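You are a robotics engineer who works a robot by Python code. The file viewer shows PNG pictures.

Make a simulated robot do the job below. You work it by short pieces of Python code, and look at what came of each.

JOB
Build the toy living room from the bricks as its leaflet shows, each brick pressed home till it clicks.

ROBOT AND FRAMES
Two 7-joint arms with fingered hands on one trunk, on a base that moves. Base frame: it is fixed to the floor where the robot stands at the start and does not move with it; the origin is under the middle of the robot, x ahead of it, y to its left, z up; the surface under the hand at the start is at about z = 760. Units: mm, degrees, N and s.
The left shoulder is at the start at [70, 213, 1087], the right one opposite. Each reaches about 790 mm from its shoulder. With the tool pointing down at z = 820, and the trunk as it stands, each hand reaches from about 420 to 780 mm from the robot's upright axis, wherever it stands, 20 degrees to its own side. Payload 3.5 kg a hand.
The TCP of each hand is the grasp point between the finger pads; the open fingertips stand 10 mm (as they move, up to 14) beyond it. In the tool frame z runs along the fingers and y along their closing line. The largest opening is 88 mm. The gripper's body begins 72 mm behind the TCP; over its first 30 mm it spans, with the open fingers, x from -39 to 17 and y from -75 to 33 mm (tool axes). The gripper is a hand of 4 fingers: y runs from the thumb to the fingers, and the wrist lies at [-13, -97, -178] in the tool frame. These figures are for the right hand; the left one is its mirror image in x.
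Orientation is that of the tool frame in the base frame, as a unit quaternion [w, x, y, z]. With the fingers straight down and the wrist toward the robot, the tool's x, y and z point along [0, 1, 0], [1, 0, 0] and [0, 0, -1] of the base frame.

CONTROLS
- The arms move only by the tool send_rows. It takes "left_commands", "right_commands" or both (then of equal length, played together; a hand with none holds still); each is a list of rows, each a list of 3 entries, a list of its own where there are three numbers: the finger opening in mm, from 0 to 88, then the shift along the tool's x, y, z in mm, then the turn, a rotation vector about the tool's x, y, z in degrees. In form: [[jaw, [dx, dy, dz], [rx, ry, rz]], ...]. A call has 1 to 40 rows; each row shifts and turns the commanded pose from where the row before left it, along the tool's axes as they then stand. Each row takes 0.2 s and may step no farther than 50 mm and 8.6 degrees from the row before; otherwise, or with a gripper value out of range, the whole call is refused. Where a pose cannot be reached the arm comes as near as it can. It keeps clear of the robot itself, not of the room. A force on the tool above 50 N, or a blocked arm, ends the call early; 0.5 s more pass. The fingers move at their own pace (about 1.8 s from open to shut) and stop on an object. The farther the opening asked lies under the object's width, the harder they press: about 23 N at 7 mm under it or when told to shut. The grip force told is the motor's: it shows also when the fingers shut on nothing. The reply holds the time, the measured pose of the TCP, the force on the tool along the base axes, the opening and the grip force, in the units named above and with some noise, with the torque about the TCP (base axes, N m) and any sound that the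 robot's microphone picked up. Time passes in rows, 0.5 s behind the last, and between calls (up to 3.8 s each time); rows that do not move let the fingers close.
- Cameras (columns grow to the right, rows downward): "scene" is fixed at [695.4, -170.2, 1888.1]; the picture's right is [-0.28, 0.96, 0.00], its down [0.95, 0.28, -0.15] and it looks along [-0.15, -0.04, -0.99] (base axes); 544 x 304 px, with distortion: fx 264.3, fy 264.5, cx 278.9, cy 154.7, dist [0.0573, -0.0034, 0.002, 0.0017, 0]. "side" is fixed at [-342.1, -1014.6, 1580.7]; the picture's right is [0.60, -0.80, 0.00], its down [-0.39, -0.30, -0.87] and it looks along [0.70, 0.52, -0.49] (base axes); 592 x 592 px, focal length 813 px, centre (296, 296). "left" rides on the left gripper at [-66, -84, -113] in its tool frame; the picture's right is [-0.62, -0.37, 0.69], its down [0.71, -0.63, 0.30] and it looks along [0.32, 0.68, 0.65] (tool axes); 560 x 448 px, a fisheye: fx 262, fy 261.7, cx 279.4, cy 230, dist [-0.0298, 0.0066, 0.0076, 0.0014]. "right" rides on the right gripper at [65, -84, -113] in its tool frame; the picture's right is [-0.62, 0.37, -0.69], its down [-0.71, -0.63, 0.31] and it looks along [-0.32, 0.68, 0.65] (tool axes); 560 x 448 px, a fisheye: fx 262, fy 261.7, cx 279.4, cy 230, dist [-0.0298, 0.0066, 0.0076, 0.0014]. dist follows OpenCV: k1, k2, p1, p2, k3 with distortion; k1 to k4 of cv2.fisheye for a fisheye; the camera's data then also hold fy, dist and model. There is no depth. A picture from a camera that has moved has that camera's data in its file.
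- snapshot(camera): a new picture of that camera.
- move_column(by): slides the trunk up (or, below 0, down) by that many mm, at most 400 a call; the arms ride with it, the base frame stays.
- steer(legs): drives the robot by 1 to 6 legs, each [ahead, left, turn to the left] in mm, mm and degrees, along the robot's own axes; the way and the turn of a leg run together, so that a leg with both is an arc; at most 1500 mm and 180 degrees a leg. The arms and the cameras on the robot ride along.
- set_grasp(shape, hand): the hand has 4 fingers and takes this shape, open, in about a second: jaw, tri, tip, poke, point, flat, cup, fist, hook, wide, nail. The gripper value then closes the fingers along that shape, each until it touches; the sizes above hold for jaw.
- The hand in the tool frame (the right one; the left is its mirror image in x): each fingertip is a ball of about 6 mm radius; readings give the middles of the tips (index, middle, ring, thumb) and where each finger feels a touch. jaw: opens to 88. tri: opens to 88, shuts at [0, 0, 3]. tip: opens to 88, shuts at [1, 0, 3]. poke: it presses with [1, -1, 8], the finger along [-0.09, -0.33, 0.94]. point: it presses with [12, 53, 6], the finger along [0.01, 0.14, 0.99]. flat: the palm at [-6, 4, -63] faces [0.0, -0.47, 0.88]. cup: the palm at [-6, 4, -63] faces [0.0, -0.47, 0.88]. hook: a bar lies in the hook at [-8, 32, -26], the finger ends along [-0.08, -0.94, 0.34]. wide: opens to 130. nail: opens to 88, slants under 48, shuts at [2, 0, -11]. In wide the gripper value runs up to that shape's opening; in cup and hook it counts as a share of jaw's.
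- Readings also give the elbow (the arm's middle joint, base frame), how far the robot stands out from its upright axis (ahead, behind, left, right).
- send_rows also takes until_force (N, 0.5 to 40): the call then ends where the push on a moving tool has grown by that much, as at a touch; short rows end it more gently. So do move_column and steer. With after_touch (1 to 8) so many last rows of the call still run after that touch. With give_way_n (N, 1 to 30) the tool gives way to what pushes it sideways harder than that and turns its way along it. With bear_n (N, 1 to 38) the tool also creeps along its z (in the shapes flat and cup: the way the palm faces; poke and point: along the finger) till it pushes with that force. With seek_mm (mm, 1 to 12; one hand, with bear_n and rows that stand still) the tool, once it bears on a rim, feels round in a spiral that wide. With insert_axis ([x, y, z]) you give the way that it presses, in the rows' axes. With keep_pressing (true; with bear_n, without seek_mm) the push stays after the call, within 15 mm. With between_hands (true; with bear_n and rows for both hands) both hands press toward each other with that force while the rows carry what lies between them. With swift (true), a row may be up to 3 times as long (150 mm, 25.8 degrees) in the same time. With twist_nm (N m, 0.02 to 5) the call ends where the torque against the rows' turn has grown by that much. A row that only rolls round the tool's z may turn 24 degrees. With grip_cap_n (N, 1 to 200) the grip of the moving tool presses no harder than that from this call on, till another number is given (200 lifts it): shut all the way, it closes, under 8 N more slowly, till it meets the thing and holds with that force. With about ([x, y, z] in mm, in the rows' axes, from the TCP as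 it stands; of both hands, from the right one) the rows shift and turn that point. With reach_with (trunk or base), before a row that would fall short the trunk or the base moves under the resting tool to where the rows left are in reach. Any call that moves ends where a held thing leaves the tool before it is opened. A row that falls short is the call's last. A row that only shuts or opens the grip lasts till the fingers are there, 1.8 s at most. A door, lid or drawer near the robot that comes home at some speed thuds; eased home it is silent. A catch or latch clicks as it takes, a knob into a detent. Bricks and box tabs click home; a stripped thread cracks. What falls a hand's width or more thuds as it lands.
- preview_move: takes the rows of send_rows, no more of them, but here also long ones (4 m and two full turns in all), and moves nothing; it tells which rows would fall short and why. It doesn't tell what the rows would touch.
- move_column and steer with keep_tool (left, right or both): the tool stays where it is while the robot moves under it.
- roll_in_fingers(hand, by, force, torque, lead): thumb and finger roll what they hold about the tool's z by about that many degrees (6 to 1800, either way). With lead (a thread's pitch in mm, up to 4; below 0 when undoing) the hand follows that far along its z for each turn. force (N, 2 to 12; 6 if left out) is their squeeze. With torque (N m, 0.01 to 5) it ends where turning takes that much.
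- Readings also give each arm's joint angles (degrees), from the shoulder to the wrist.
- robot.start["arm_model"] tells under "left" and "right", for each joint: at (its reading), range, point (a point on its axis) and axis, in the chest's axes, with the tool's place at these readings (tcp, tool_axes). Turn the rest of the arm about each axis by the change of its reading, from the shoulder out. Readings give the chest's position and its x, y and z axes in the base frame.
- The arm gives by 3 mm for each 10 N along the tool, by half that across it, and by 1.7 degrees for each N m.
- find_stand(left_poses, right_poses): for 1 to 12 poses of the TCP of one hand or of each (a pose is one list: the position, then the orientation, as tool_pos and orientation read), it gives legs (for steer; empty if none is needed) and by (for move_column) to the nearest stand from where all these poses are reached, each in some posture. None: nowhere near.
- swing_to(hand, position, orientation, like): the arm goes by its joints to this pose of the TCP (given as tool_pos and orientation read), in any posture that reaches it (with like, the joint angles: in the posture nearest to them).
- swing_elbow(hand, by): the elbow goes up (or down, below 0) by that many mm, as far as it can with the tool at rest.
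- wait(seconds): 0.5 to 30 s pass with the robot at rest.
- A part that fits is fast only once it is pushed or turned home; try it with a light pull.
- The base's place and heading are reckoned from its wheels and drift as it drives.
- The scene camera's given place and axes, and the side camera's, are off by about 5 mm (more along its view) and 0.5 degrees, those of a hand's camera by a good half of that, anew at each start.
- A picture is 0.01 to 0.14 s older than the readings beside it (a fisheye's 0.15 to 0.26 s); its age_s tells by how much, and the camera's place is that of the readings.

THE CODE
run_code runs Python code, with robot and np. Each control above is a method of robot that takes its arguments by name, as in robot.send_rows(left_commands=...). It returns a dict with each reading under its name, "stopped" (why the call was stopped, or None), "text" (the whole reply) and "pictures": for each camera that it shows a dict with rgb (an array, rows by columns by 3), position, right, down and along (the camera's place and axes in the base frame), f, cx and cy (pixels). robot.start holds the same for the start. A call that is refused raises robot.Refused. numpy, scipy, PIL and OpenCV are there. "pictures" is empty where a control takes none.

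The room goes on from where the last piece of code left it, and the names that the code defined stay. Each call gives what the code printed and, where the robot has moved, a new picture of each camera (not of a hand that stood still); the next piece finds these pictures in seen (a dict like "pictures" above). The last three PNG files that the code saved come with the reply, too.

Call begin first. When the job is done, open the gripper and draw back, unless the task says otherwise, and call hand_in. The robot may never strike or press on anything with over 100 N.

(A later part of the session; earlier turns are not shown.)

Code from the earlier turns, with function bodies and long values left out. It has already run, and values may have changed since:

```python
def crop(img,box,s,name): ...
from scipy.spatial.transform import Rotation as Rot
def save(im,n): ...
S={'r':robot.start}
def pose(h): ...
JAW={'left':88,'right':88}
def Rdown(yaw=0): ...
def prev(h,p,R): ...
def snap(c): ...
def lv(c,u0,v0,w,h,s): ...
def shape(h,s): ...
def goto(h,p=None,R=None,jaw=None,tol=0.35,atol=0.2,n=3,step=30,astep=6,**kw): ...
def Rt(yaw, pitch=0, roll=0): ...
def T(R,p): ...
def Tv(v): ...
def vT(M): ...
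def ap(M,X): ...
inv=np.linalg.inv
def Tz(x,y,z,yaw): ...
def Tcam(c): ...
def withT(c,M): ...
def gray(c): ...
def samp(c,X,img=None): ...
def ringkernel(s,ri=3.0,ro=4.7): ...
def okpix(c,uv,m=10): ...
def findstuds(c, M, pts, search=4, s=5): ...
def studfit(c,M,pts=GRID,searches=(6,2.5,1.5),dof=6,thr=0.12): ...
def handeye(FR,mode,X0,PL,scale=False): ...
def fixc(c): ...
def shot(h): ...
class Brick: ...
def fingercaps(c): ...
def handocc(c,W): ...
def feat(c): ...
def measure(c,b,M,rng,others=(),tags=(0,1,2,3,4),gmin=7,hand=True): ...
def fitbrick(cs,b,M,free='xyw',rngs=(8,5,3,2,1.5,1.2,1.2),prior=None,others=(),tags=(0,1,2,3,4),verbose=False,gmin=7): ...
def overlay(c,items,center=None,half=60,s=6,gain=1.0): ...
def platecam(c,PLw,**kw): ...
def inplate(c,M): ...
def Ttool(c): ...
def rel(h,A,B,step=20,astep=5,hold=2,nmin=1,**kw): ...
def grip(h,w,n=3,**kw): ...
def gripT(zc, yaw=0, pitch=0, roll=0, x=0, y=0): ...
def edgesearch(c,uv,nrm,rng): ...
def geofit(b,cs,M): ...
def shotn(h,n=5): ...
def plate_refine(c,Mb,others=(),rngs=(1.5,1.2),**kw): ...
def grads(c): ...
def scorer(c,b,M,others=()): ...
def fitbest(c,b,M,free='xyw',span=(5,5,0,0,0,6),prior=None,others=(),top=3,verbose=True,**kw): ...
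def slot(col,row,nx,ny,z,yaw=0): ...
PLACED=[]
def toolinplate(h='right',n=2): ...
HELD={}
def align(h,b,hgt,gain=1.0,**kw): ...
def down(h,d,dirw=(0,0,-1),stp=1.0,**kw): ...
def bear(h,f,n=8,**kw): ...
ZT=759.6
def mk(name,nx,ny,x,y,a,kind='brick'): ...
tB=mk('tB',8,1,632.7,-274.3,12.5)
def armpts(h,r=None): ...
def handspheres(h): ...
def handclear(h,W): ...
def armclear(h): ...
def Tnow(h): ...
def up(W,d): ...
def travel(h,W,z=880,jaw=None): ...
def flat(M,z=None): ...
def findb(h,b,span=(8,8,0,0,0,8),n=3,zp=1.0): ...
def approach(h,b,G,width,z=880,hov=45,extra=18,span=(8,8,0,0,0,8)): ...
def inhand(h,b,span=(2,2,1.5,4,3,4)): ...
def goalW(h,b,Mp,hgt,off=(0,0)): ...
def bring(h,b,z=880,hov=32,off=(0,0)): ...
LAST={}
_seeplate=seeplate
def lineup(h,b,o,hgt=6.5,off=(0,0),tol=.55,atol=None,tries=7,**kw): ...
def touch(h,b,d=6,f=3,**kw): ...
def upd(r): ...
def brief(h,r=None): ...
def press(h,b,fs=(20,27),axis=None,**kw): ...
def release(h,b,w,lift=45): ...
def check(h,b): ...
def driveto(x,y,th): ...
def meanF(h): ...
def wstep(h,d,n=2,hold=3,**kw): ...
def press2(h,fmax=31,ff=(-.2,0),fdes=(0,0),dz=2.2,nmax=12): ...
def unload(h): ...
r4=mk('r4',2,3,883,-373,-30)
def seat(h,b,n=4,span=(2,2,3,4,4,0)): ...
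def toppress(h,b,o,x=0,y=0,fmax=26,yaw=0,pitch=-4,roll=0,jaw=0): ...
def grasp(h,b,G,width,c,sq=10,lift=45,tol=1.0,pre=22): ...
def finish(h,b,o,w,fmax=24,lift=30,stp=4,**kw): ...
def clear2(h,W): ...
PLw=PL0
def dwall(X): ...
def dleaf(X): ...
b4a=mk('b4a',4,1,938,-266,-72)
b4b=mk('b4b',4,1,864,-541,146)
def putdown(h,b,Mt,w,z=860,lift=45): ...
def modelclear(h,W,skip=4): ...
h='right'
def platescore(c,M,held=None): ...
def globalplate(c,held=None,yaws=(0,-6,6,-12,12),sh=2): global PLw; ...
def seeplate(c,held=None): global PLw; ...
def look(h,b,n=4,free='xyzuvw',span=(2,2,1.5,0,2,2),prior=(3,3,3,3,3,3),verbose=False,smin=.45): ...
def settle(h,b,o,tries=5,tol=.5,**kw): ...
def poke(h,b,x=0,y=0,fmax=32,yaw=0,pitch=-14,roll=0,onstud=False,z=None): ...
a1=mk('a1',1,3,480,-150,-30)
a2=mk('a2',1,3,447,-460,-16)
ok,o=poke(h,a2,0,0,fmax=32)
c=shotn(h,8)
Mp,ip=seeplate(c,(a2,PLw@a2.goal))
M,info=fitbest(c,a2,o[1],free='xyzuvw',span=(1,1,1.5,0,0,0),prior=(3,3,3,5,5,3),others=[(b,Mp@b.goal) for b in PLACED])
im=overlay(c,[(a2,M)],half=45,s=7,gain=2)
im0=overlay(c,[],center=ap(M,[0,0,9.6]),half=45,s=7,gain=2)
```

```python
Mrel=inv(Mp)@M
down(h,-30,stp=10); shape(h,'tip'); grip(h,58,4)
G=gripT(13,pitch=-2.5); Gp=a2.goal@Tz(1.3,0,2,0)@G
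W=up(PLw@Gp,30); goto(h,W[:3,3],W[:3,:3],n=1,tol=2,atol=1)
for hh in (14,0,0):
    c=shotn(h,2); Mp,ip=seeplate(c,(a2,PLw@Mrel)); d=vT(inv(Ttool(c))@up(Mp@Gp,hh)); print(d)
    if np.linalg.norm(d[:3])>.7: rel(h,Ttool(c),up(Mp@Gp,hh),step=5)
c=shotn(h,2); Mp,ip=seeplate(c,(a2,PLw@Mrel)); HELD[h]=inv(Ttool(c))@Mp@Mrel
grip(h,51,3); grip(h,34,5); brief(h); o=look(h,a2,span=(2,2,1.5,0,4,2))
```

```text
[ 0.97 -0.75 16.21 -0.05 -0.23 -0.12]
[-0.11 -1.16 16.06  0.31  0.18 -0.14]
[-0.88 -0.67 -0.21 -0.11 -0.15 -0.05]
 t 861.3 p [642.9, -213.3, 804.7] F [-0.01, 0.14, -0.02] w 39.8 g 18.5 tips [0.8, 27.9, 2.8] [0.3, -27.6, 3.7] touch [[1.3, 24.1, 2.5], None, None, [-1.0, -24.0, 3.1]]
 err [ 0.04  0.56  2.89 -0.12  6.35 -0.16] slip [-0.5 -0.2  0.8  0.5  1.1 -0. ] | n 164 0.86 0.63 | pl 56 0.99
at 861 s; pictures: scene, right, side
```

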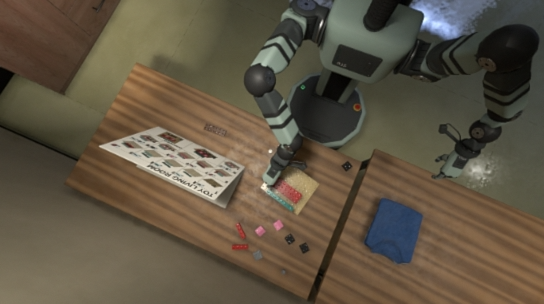

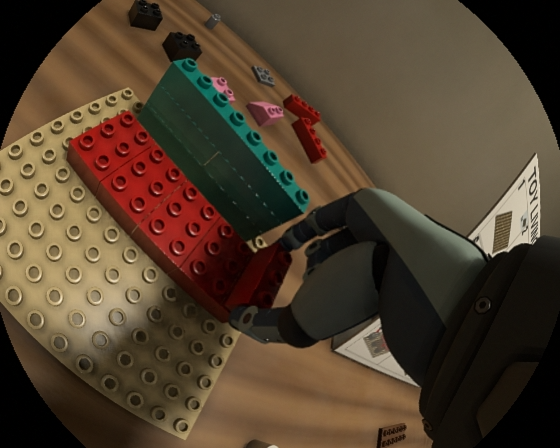

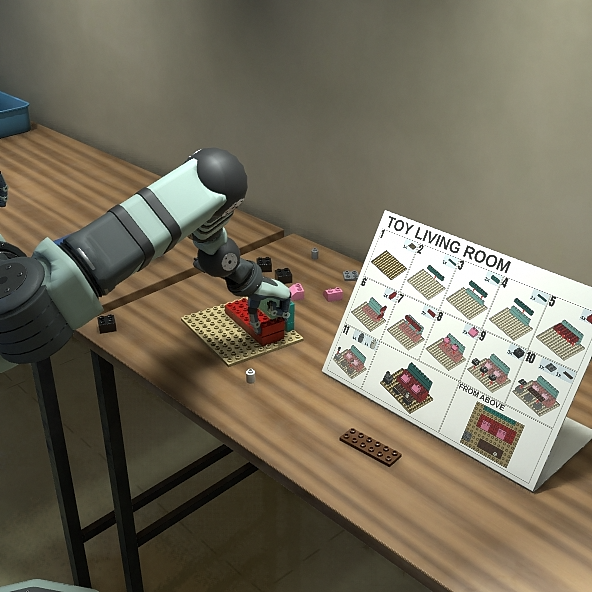

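```python
for i in range(3):
    c,M,Mp,err=o
    if abs(err[4])<1.2: break
    rel(h,Ttool(c),goalW(h,a2,Mp,min(err[2],2.7)),astep=2); print(meanF(h)); o=look(h,a2,span=(2,2,1.5,0,4,2))
if abs(o[3][4])<1.5 and abs(o[3][:2]).max()<.9:
    ok=press2(h,fmax=13); o=look(h,a2,span=(2,2,3,0,4,2))
    if not ok and abs(o[3][4])<2.5:
        ok=press2(h,fmax=27); brief(h); o=look(h,a2,span=(2,2,3,0,4,2))
print(ok)
```

```text
[ 0.2  -0.96  0.65]
 err [ 0.15  0.53  2.8   0.29 -3.45  1.73] slip [ 0.9  0.4 -0.   0.5 -3.1  1.2] | n 167 0.76 0.57 | pl 57 0.98
[-0.53 -0.4   1.68]
 err [0.15 0.66 2.71 0.18 1.61 0.27] slip [ 0.1 -0.3  0.4  0.1  1.5  0.1] | n 171 0.84 0.62 | pl 57 1.0
[-0.13 -0.05  1.17]
 err [ 0.01  0.37  2.89  0.07  0.44 -0.57] slip [-0.2 -0.2  0.2  0.1  0.3 -0.4] | n 166 0.8 0.62 | pl 55 0.99
  HEARD click 869.0
 press [[1.2, 0.0, 4.7], [1.2, -0.3, 6.4], [-0.2, -0.2, 5.8], [0.6, -0.6, 8.6]] travel 8.8
 err [-1.02 -0.75  0.56 -0.68  1.58 -2.1 ] slip [-1.  -0.8  1.6 -1.3  1.3 -1.7] | n 164 0.75 0.61 | pl 54 0.99
True
at 869 s; pictures: scene, right, side
```

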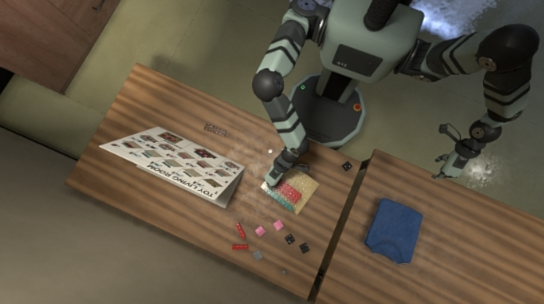

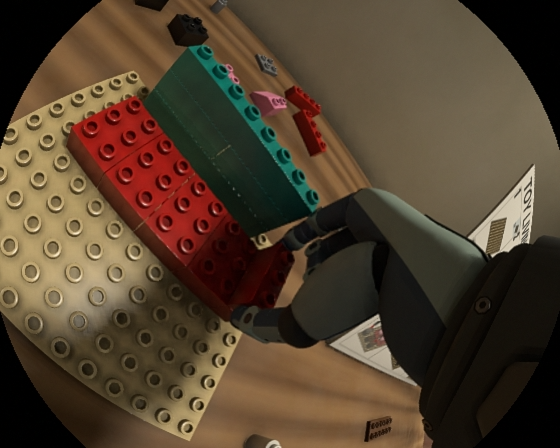

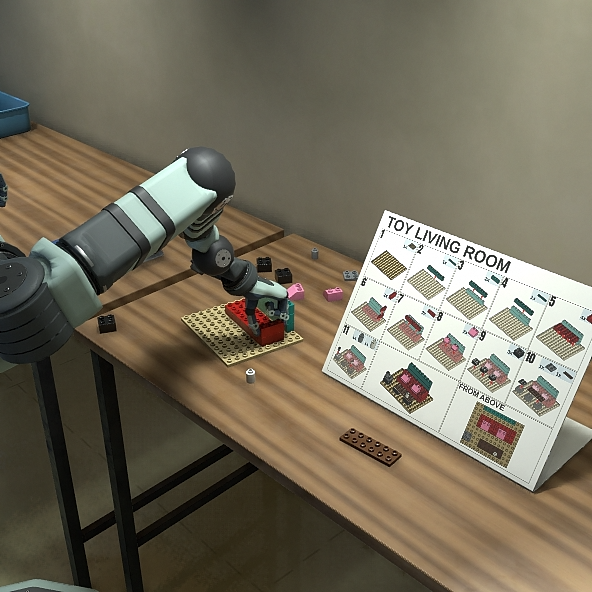

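```python
unload(h); grip(h,54,4); down(h,-35,stp=5,until_force=3); HELD[h]=None; o=seat(h,a2); PLACED.append(a2)
b4b.goal=slot(6,2,4,1,19.2); b4a.goal=slot(2,2,4,1,19.2)
b4a.M=Tz(936.6,-266.3,ZT,-71.3)
for b,roll in ((b4b,0),(b4a,0),(b4a,-20),(b4a,-30)):
    W=b.M@gripT(11.8,pitch=-18,roll=roll); print(b.name,roll,clear2(h,W),clear2(h,up(W,45)),modelclear(h,W),ap(W,[-13,-97,-178]).round(),ap(W,[65,-84,-113]).round())
down(h,-50,stp=15); driveto(170,-80,0)
W=b4b.M@gripT(11.8,pitch=-18); prev(h,W[:3,3],W[:3,:3])
```

```text
unloaded 2 [-1.19  0.64  2.31]
 SEAT a2 [-0.35 -0.22  0.03 -0.54  0.51 -1.88] 167 0.63 plate [ 644.6  -138.23  758.72 -110.38] (58, 58) (232, 1.0)
b4b 0 (89, array([157., 194.])) (89, array([159., 201.])) 54 [ 764. -186.  913.] [ 843. -154.  855.]
b4a 0 (23, array([ -8., -26.])) (23, array([-23.,  -3.])) 87 [ 801. -326.  913.] [ 807. -242.  856.]
b4a -20 (31, array([30., 33.])) (31, array([30., 47.])) 68 [ 785. -279.  909.] [ 799. -218.  828.]
b4a -30 (32, array([55., 62.])) (32, array([56., 74.])) 62 [ 778. -257.  901.] [ 796. -210.  812.]
base [167.9, -79.5, -0.3] R [752.9, -206.6, 882.9] L [518.2, 315.0, 961.4] clear [275. 217. 142. 122.] [621. 641. 575. 506.]
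every row is in reach
right fingertips at the last pose, as now bent (base frame): [[900.0, -304.0, 780.0], [861.0, -275.0, 811.0], [847.0, -281.0, 817.0], [854.0, -258.0, 761.0]]
at 879 s; pictures: scene, right, left, side
```

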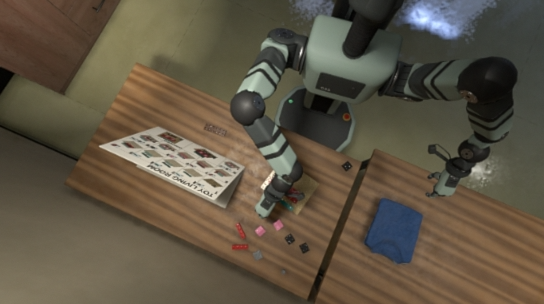

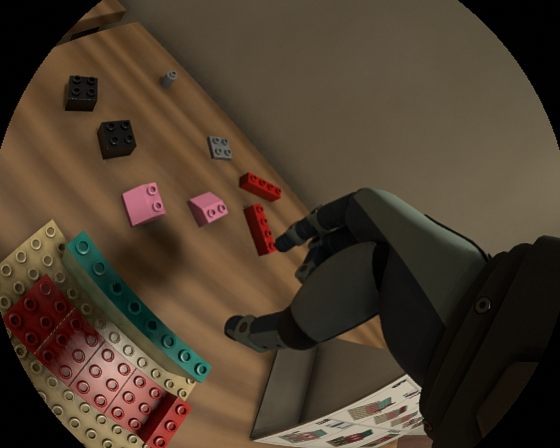

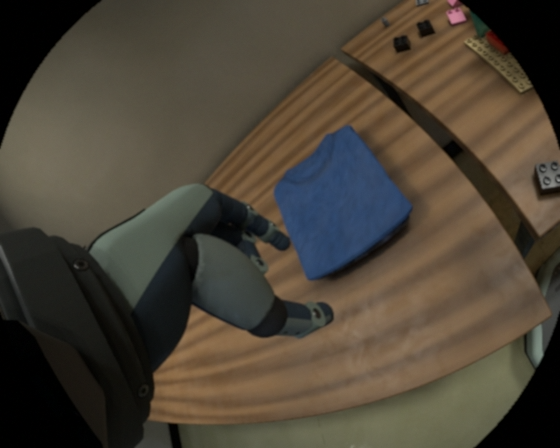

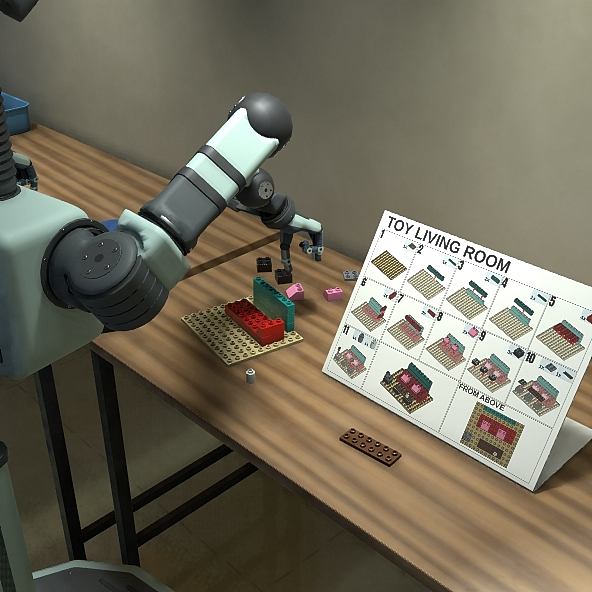

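```python
G=gripT(12.0,pitch=-18)
c=approach(h,b4b,G,16,z=860,extra=9); print(S['r']['right_joint angles'],S['r']['right_fingertips'])
c,M=grasp(h,b4b,G,16,c,sq=10,tol=.7)
save(overlay(c,[(b4b,M)],half=70,s=4,gain=1.7),'a.png')
```

```text
clear [204. 156. 116.  90.]
 find b4b [ 876.27 -281.62  758.86 -135.43] moved [ 1.   -0.51 -0.15] n 202 0.78 score 0.59
[92.6, -10.3, 30.5, 33.0, 62.0, 5.4, 10.9] [[-0.2, 18.4, 2.7], [-6.4, -2.6, -40.2], [-21.7, -5.9, -46.3], [0.5, -18.7, 2.5]]
 find b4b [ 876.32 -282.57  760.53 -135.19] moved [0.63 0.71 0.24] n 146 0.84 score 0.6
 find b4b [ 877.   -281.52  758.99 -135.6 ] moved [-1.22 -0.27 -0.41] n 137 0.78 score 0.58
 tool off [-0.62  0.89 -1.34] F [-0.2, -0.5, 1.8] clear [196. 151. 124.  89.]
 find b4b [ 876.64 -281.43  759.53 -135.52] moved [ 0.19 -0.32  0.09] n 138 0.78 score 0.57
 tool off [ 0.69  0.38 -2.42] F [-1.9, -0.1, 3.8] clear [197. 153. 125.  90.]
 find b4b [ 876.79 -281.93  759.15 -135.56] moved [ 0.25  0.46 -0.04] n 144 0.81 score 0.58
 tool off [ 0.1   0.55 -2.13] F [-2.5, -0.7, 9.3] clear [198. 152. 124.  90.]
 find b4b [ 876.66 -281.57  759.21 -135.57] moved [-0.16 -0.35 -0.01] n 134 0.77 score 0.58
 tool off [ 0.15  1.09 -1.99] F [-2.8, -0.3, 10.1] clear [198. 151. 124.  89.]
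 t 890.8 p [875.7, -281.2, 772.4] F [0.6, -0.13, 5.17] w 15.3 g 23.0 tips [1.1, 11.5, 1.8] [0.2, -10.7, 1.2] touch [[1.3, 8.5, 1.6], None, None, [0.2, -7.4, 2.3]]
b4b n 143 inl 0.83 rms 0.27 score 0.566 sd [0.16 0.38 0.42 0.47 0.38 0.42]
 slip [ 1.36  3.96  3.87 10.13 -2.19  3.41] w 15.0
 tips in brick [ -1.72   9.82  13.53  -0.71 -12.99  11.24]
at 893 s; pictures: scene, right, side, a.png
```

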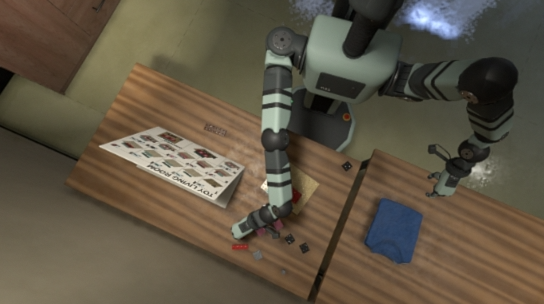

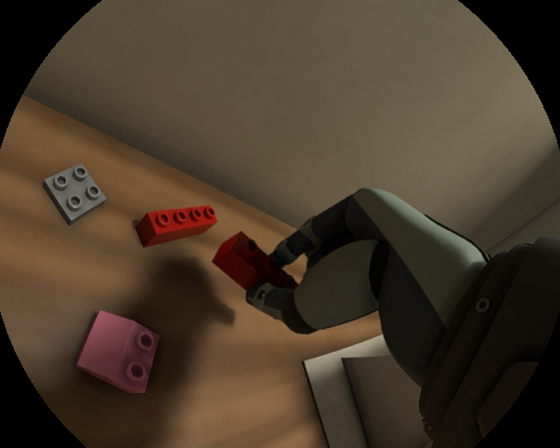

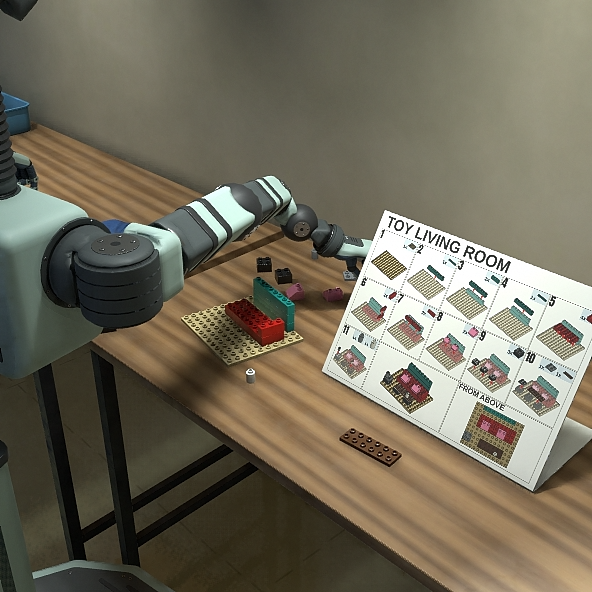

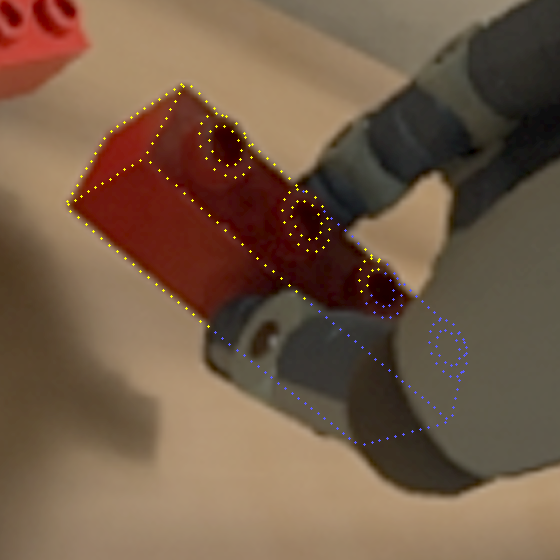

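```python
grip(h,10,4); brief(h); c,M=inhand(h,b4b)
Ri=inv(HELD[h]); print('pitch',np.degrees(np.arctan2(Ri[2,1],Ri[1,1])))
g0=slot(6,2,4,1,19.2); b4b.goal=g0@Tv(np.array([0,0,0,8,0,0]))
o=bring(h,b4b,z=880,hov=42,off=(-5,-8))
o,ok=lineup(h,b4b,o,27,off=(-4,-6),tol=1.8,atol=3)
o,ok=lineup(h,b4b,o,10,off=(-3,-4),tol=1.2,atol=2); p0=vT(PLw)
o,ok=lineup(h,b4b,o,7.5,off=(-.4,0),tries=4); print(ok,p0,vT(PLw)); brief(h)
save(overlay(o[0],[(b4b,o[1])],half=70,s=4,gain=1.7),'a.png')
crop(snap('side')['rgb'],(225,255,315,355),7,'b.png')
```

```text
t 894.4 p [877.1, -281.6, 815.0] F [0.09, 0.05, -0.19] w 14.9 g 16.2 tips [1.7, 10.6, 3.4] [0.1, -11.3, 1.4] touch [[2.2, 7.1, 2.6], None, None, [-0.6, -7.7, 1.8]]
b4b n 145 inl 0.87 rms 0.25 score 0.623 sd [0.17 0.33 0.36 0.43 0.36 0.39]
 slip [-1.04 -0.32  0.11 -0.07  1.18  2.7 ] w 14.9
pitch 7.775257215760873
 err [-6.11 -1.94 40.93  2.31  0.78 -2.87] slip [-0.1 -0.6  0.   2.4  0.9 -3.2] | n 147 0.75 0.59 | pl 59 0.98
 err [-5.15 -1.55 27.35  1.29  0.25 -2.  ] slip [-0.2 -0.1  0.2  1.2  0.2 -2. ] | n 142 0.77 0.56 | pl 57 0.99
 err [-2.22 -3.2   9.96 -1.18  0.33 -0.27] slip [ 0.  -0.2 -0.1 -1.2  0.1 -0. ] | n 141 0.79 0.54 | pl 57 0.97
 err [-0.36  1.05  8.07 -0.45 -0.33  0.6 ] slip [ 0.1  0.3  0.1 -0.2 -0.2  0.3] | n 131 0.73 0.51 | pl 55 0.97
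True [ 644.7  -139.02  759.91   -0.23   -0.42 -110.57] [ 643.24 -137.92  760.37   -0.13   -0.35 -110.63]
 t 903.4 p [668.0, -180.1, 807.5] F [-0.01, 0.04, -0.19] w 15.5 g 17.6 tips [1.0, 11.4, 2.1] [0.7, -12.0, 1.7] touch [[0.3, 7.9, 1.8], None, None, [-0.2, -7.6, 1.6]]
at 903 s; pictures: scene, right, side, a.png, b.png
```

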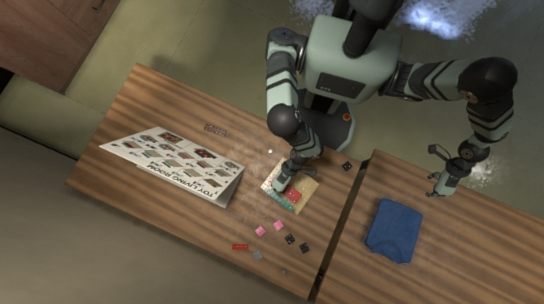

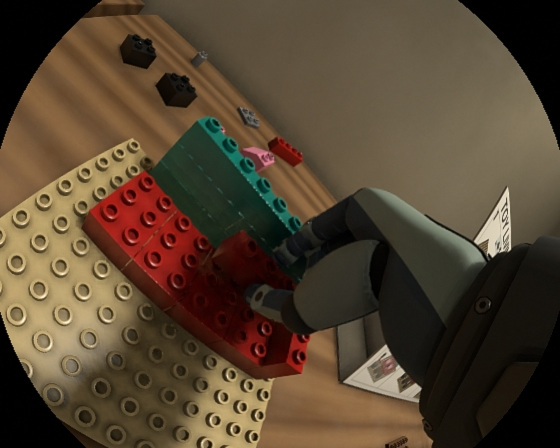

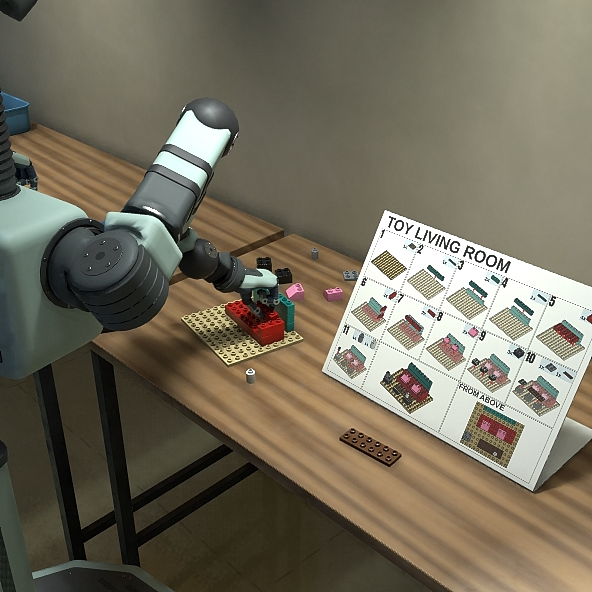

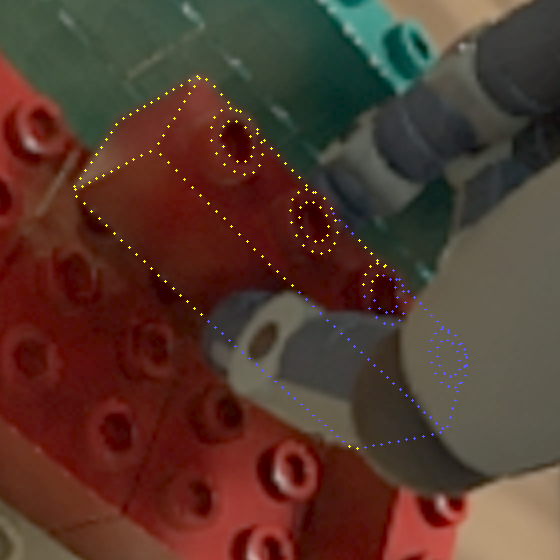

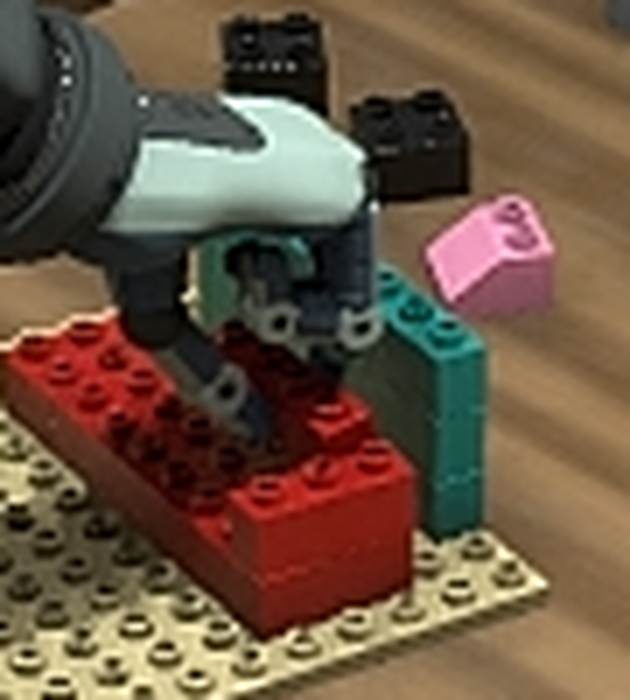

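```python
b4b.goal=g0
r=down(h,7,until_force=3); grip(h,JAW[h],3); brief(h); o=look(h,b4b,span=(2,2,3,4,2,3)); print(vT(PLw))
```

```text
[stopped: stopped in row 6 (right hand): the force on the tool changed by as much as was asked; the comma ]
 t 906.2 p [668.3, -180.1, 801.7] F [-0.56, 0.0, 0.87] w 14.2 g 14.5 tips [0.8, 11.0, 2.0] [-0.3, -11.4, 2.5] touch [[1.3, 7.7, 2.3], None, None, [-0.2, -7.4, 2.1]]
 err [ 0.13  0.    3.54  8.12 -0.93 -0.61] slip [ 0.1  0.2 -0.3  0.6 -0.6 -1. ] | n 124 0.79 0.5 | pl 55 0.98
[ 643.75 -137.65  758.93   -0.13   -0.34 -110.5 ]
at 906 s; pictures: scene, right, side
```

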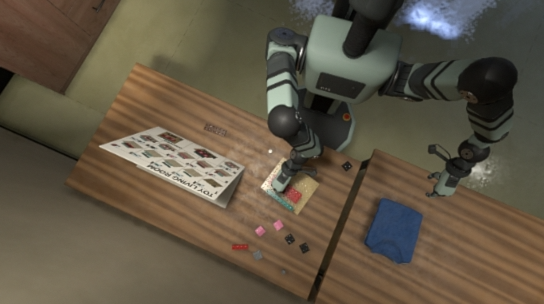

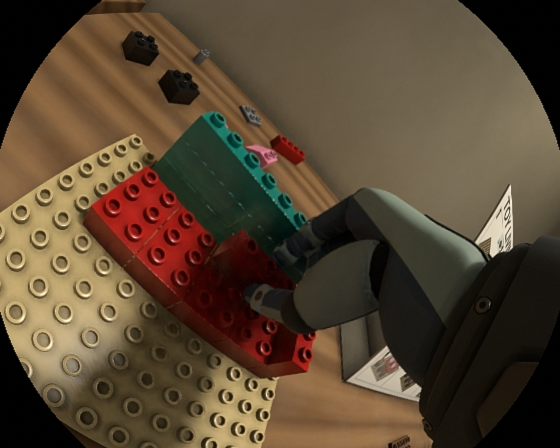

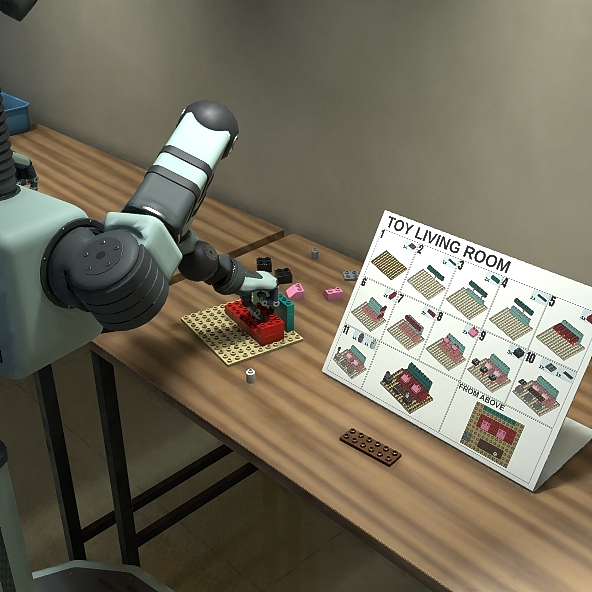

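```python
for tl,hg in ((5,3.0),(2.5,2.6),(0.5,2.3)):
    c,M,Mp,err=o
    rel(h,Ttool(c),Mp@Tz(0,0,hg,0)@g0@Tv(np.array([0,0,0,tl,0,0]))@inv(HELD[h]),astep=1.2,hold=3); brief(h)
    o=look(h,b4b,span=(2,2,1.5,4,2,3))
    if abs(o[3][:2]).max()>1.2 or o[3][3]>tl+2: break
```

```text
t 907.9 p [669.7, -181.6, 801.5] F [-0.28, 0.0, 0.48] w 12.6 g 11.8 tips [3.4, 11.1, 3.4] [-2.1, -11.0, 2.1] touch [[3.2, 7.9, 3.3], None, None, [0.0, -8.6, 1.6]]
  plate search (0.20212765957446807, [(9, 0.33), (8, 0.0), (23, 0.39), (54, 0.13)])
   [((0.29411764705882354, [(21, 0.48), (8, 0.38), (39, 0.18)]), 0, -2), ((0.2876712328767123, [(20, 0.45), (50, 0.24)]), 2, -2)]
Traceback (most recent call last):
  File "code91", line 5, in <module>
    o=look(h,b4b,span=(2,2,1.5,4,2,3))
  File "code75", line 23, in look
    Mp,ip=seeplate(c,(b,Ttool(c)@Bg)); oth=[(o,Mp@o.goal) for o in PLACED]
          ~~~~~~~~^^^^^^^^^^^^^^^^^^^
  File "code75", line 17, in seeplate
    if ps[0]<.7 or ip['studs'][0]<15: PLw=P0; raise RuntimeError('plate lost')
                                              ^^^^^^^^^^^^^^^^^^^^^^^^^^^^^^^^
RuntimeError: plate lost
at 908 s; pictures: scene, right, side
```

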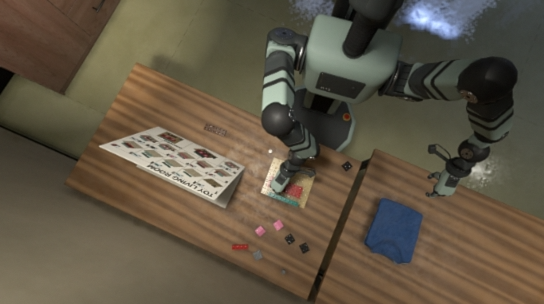

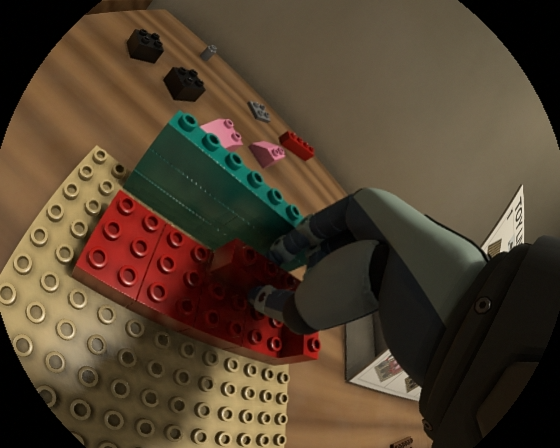

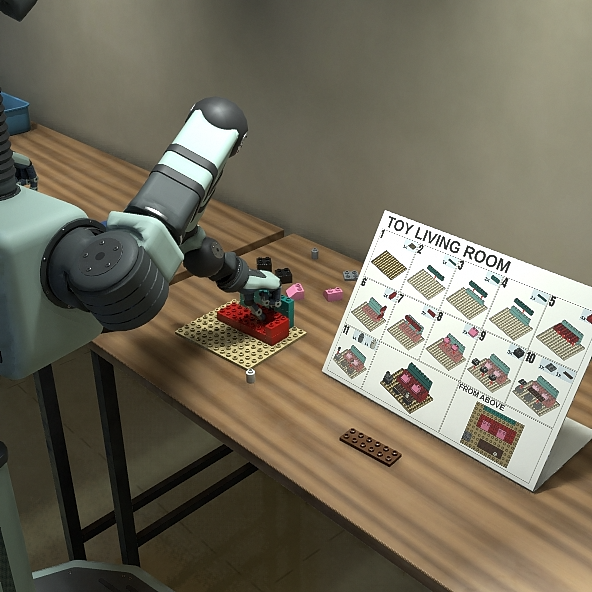

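```python
c=shotn(h,5); P0=PLw.copy(); piv=ap(g0,[0,0,0]); best=[]
for a in (10,14,18,22,26):
    PLw=P0@T(np.eye(3),piv)@Tz(0,0,0,a)@T(np.eye(3),-piv)
    try:
        M,ip=_seeplate(c); best.append((platescore(c,M)[0],ip['studs'],M)); print(a,best[-1][:2],vT(M))
    except Exception as e: print(a,e)
best.sort(key=lambda x:-x[0]); PLw=best[0][2]; Mp=PLw
M,info=fitbest(c,b4b,Mp@Tz(0,0,3,0)@g0@Tv(np.array([0,0,0,4,0,0])),free='xyzuvw',span=(4,4,1.5,4,0,6),prior=(3,3,3,4,4,4),others=[(b,Mp@b.goal) for b in PLACED]); print(vT(inv(Mp@g0)@M))
save(overlay(c,[(b4b,M),(r4,Mp@r4.goal,(0,255,255)),(tB,Mp@tB.goal,(0,255,255))],half=130,s=4,gain=1.7),'a.png')
```

```text
10 (0.27710843373493976, (2, 13)) [ 638.61 -145.6   759.87    0.35    4.48  -99.3 ]
14 (0.9390243902439024, (49, 49)) [ 633.27 -148.27  758.86   -0.22   -0.42  -94.04]
18 (0.926829268292683, (49, 49)) [ 633.27 -148.28  758.86   -0.22   -0.43  -94.04]
22 (0.18055555555555555, (3, 11)) [ 623.75 -146.6   760.14    1.17    0.4   -87.7 ]
26 (0.38271604938271603, (5, 12)) [ 626.38 -154.56  760.67   -3.58    9.46  -87.58]
b4b n 135 inl 0.8 rms 0.33 score 0.516 sd [0.33 0.4  0.46 0.58 0.38 0.35]
[-0.19 -0.39  3.96  3.26 -0.07 -0.35]
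at 908 s; pictures: a.png
```

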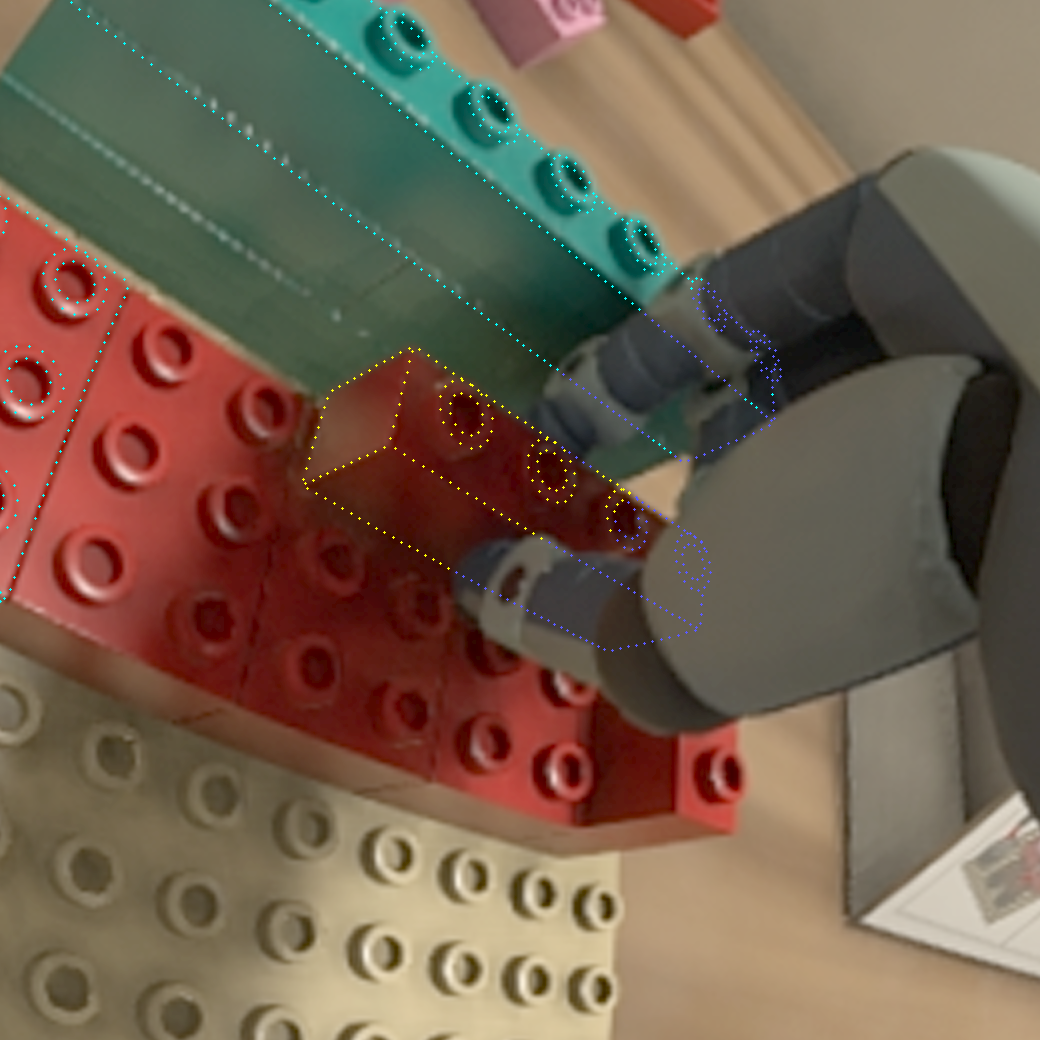

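```python
def seeplate(c,held=None):
    global PLw
    P0=PLw.copy()
    try:
        M,ip=_seeplate(c,held); ps=platescore(c,M,held); good=ps[0]>.8 and ip['studs'][0]>15 and ip['studs'][0]>.85*ip['studs'][1]
    except Exception as e: good=False; ps=None
    if not good:
        print('  plate search'); best=None; pv=ap(inv(P0),c['tp'])*[1,1,0]
        for a in (0,-4,4,-8,8,-12,12,-16,16,-20,20):
            PLw=P0@T(np.eye(3),pv)@Tz(0,0,0,a)@T(np.eye(3),-pv)
            try: M,ip=_seeplate(c,held)
            except Exception as e: continue
            if best is None or ip['studs'][0]>best[0]: best=(ip['studs'][0],M)
            if ip['studs'][0]>25 and ip['studs'][0]>.9*ip['studs'][1]: break
        cand=[(platescore(c,best[1]@Tz(16*i,16*j,0,0),held),i,j) for i in range(-2,3) for j in range(-2,3)]; cand.sort(key=lambda x:-x[0][0]); print('  ',[(round(k[0][0],2),k[1],k[2]) for k in cand[:2]])
        PLw=best[1]@Tz(16*cand[0][1],16*cand[0][2],0,0); M,ip=_seeplate(c,held); ps=platescore(c,M,held)
        if ps[0]<.7 or ip['studs'][0]<12: PLw=P0; raise RuntimeError('plate lost')
    d=vT(inv(P0)@M)
    if np.hypot(d[0],d[1])>5 or abs(d[5])>2: print('  PLATE MOVED',d[[0,1,5]])
    ip['ps']=round(ps[0],2); LAST['ip']=ip; return M,ip
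HELD[h]=inv(Ttool(c))@M
ok=press2(h,fmax=7); brief(h); o=look(h,b4b,span=(2,2,3,4,2,3))
if not ok and abs(o[3][:2]).max()<1 and abs(o[3][3])<5:
    ok=press2(h,fmax=15); brief(h); o=look(h,b4b,span=(2,2,3,4,2,3))
```

```text
press [[-0.1, 0.4, 5.2], [-0.6, -0.7, 5.6], [-0.3, 0.4, 7.5]] travel 4.0
 t 912.0 p [668.3, -180.5, 800.4] F [-0.32, 0.38, 7.53] w 14.4 g 14.9 tips [0.3, 9.9, 3.1] [-1.5, -10.9, 2.0] touch [[0.7, 9.2, 2.4], None, None, [-0.1, -8.6, 4.5]]
 err [ 0.17  0.36  3.11  5.93  0.3  -0.64] slip [-0.3  1.6  0.1  2.5  0.3 -0.8] | n 131 0.75 0.5 | pl 50 0.97
at 912 s; pictures: scene, side
```

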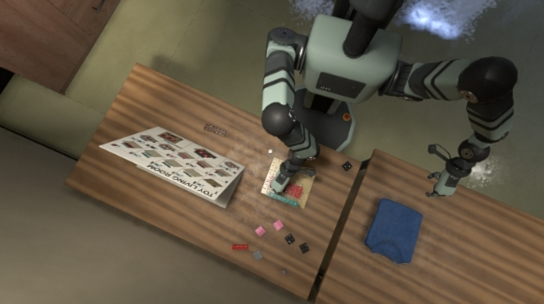

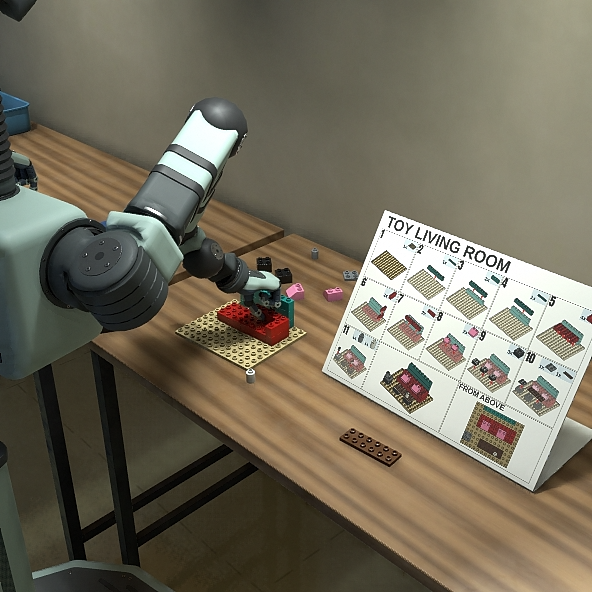

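```python
unload(h); grip(h,17,4); brief(h); r=down(h,-12,stp=2); r=down(h,-25,stp=6); grip(h,17,1); HELD[h]=None
o=seat(h,b4b,span=(3,3,3,8,0,3))
save(overlay(o[0],[(b4b,o[1])],half=70,s=5,gain=1.7),'a.png')
```

```text
unloaded 1 [-0.19  0.4   1.35]
 t 914.8 p [668.6, -180.6, 801.7] F [-0.03, 0.56, 1.7] w 16.5 g 0.0 tips [-1.1, 12.3, 2.9] [5.3, -12.4, 2.3] touch [[0.9, 8.8, 3.0], None, None, [5.0, -11.1, 6.2]]
  plate search
   [(0.29, 0, -1), (0.28, 1, 2)]
Traceback (most recent call last):
  File "code94", line 3, in <module>
    o=seat(h,b4b,span=(3,3,3,8,0,3))
  File "code45", line 7, in seat
    Mp,ip=seeplate(c); M,info=fitbest(c,b,Mp@Tz(0,0,1,0)@b.goal,free='xyzuvw',span=span,prior=(3,3,3,4,4,3),others=[(o,Mp@o.goal) for o in PLACED if o is not b],verbose=False)
          ~~~~~~~~^^^
  File "code93", line 18, in seeplate
    if ps[0]<.7 or ip['studs'][0]<12: PLw=P0; raise RuntimeError('plate lost')
                                              ^^^^^^^^^^^^^^^^^^^^^^^^^^^^^^^^
RuntimeError: plate lost
at 918 s; pictures: scene, right, side
```

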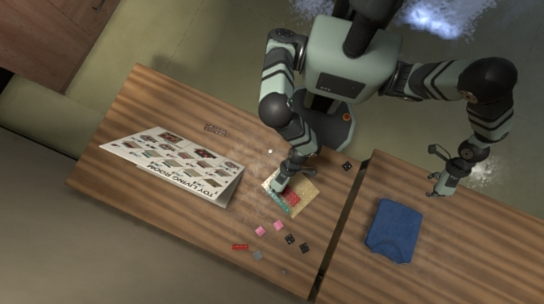

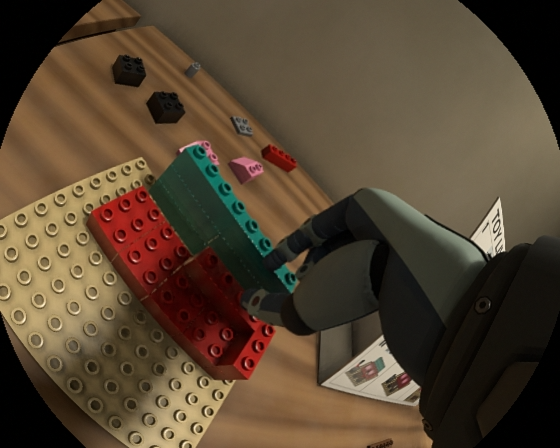

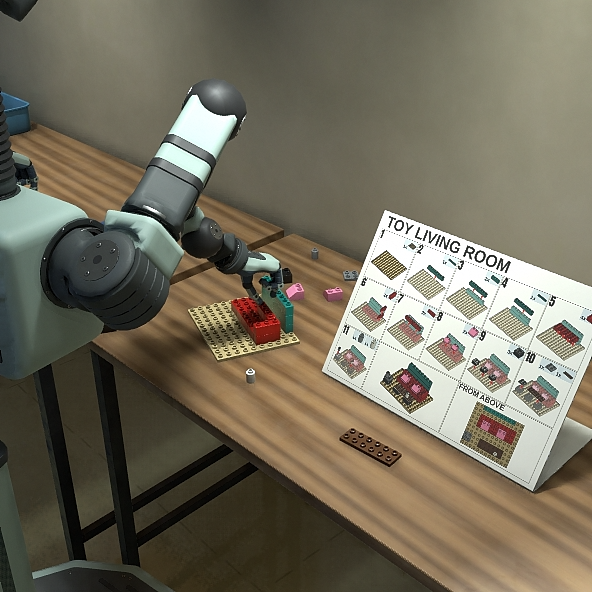

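```python
def wideplate(c,held=None,rng=44):
    global PLw
    P0=PLw.copy(); pv=ap(inv(P0),c['tp'])*[1,1,0]; best=None
    for a in sorted(range(-rng,rng+1,4),key=abs):
        PLw=P0@T(np.eye(3),pv)@Tz(0,0,0,a)@T(np.eye(3),-pv)
        try: M,ip=_seeplate(c,held)
        except Exception as e: continue
        if best is None or ip['studs'][0]>best[0]: best=(ip['studs'][0],M)
        if ip['studs'][0]>25 and ip['studs'][0]>.9*ip['studs'][1]: break
    cand=[(platescore(c,best[1]@Tz(16*i,16*j,0,0),held),i,j) for i in range(-2,3) for j in range(-2,3)]; cand.sort(key=lambda x:-x[0][0]); print('  ',[(round(k[0][0],2),k[1],k[2]) for k in cand[:2]])
    PLw=best[1]@Tz(16*cand[0][1],16*cand[0][2],0,0); return seeplate(c,held)
c=shotn(h,3); Mp,ip=wideplate(c); print(vT(Mp))
o=seat(h,b4b,span=(3,3,3,8,0,3))
save(overlay(o[0],[(b4b,o[1]),(a2,o[2]@a2.goal,(0,255,255))],half=80,s=5,gain=1.7),'a.png')
```

```text
[(0.99, 0, 0), (0.93, 0, -1)]
[ 654.3  -132.78  758.22   -0.22   -0.47 -120.28]
 SEAT b4b [ 1.54  1.16  1.5   4.13 -2.26 -2.78] 165 0.51 plate [ 654.3  -132.78  758.21 -120.28] (58, 58) (197, 0.99)
at 918 s; pictures: a.png
```

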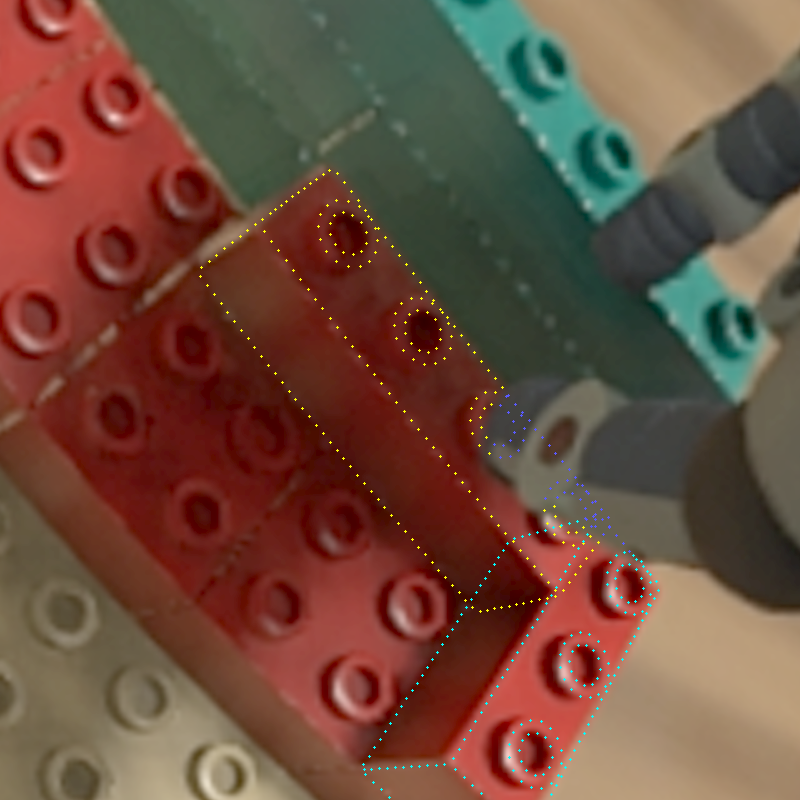

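```python
def views(h,poses,n=3,held=None):
    cs=[]
    for (x,y,z,yaw,pitch) in poses:
        W=PLw@T(Rdown(90+yaw)@Rot.from_euler('x',pitch,degrees=True).as_matrix(),[x,y,z]); assert handclear(h,W)>10
        r=goto(h,W[:3,3],W[:3,:3],n=1,tol=3,atol=1); assert not r['stopped']; grip(h,JAW[h],1)
        c=shotn(h,n); Mp,ip=seeplate(c,held and (held,PLw@held.goal)); cs.append(inplate(c,Mp))
    return cs
def inspect(cs,b,M0=None,span=(2,2,3,4,2,2)):
    oth=[(o_,o_.goal) for o_ in PLACED if o_ is not b]; best=None
    M0=Tz(0,0,1.5,0)@b.goal if M0 is None else M0
    starts=[M0,b.goal,Tz(0,0,3,0)@b.goal]
    for c in cs:
        try: starts.append(fitbest(c,b,M0,free='xyzuvw',span=span,prior=(3,3,3,4,4,3),others=oth,verbose=False,top=1)[0])
        except Exception: pass
    for s in starts:
        M,info=fitbrick(cs,b,s,free='xyzuvw',rngs=(2,1.5,1.2,1.2),others=oth); sc=np.mean([scorer(c,b,M,oth)([M])[0] for c in cs if len(measure(c,b,M,1.2,oth)[0])>5])
        if best is None or sc>best[0]: best=(sc,M,info)
    e=vT(inv(b.goal)@best[1]); print(' INSPECT',b.name,e,'n',best[2]['n'],best[2]['inl'],round(best[0],2)); return best[1],e
down(h,-25,stp=8)
cs=views(h,[(95,30,100,0,0),(60,10,100,40,0),(10,20,100,85,0)])
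M,e=inspect(cs,b4b); _=inspect(cs,a2); _=inspect(cs,a1)
save(np.hstack([overlay(c,[(b4b,M)],half=55,s=4,gain=1.6) for c in cs]),'a.png')
```

```text
INSPECT b4b [-0.14  0.46  2.08  4.68  0.62 -0.16] n 672 0.79 0.61
 INSPECT a2 [-0.07  0.13 -0.52 -0.3   0.54 -1.81] n 442 0.82 0.64
 INSPECT a1 [-0.53  0.12 -0.45  0.28  0.95  0.29] n 51 0.98 0.69
at 926 s; pictures: scene, right, side, a.png
```

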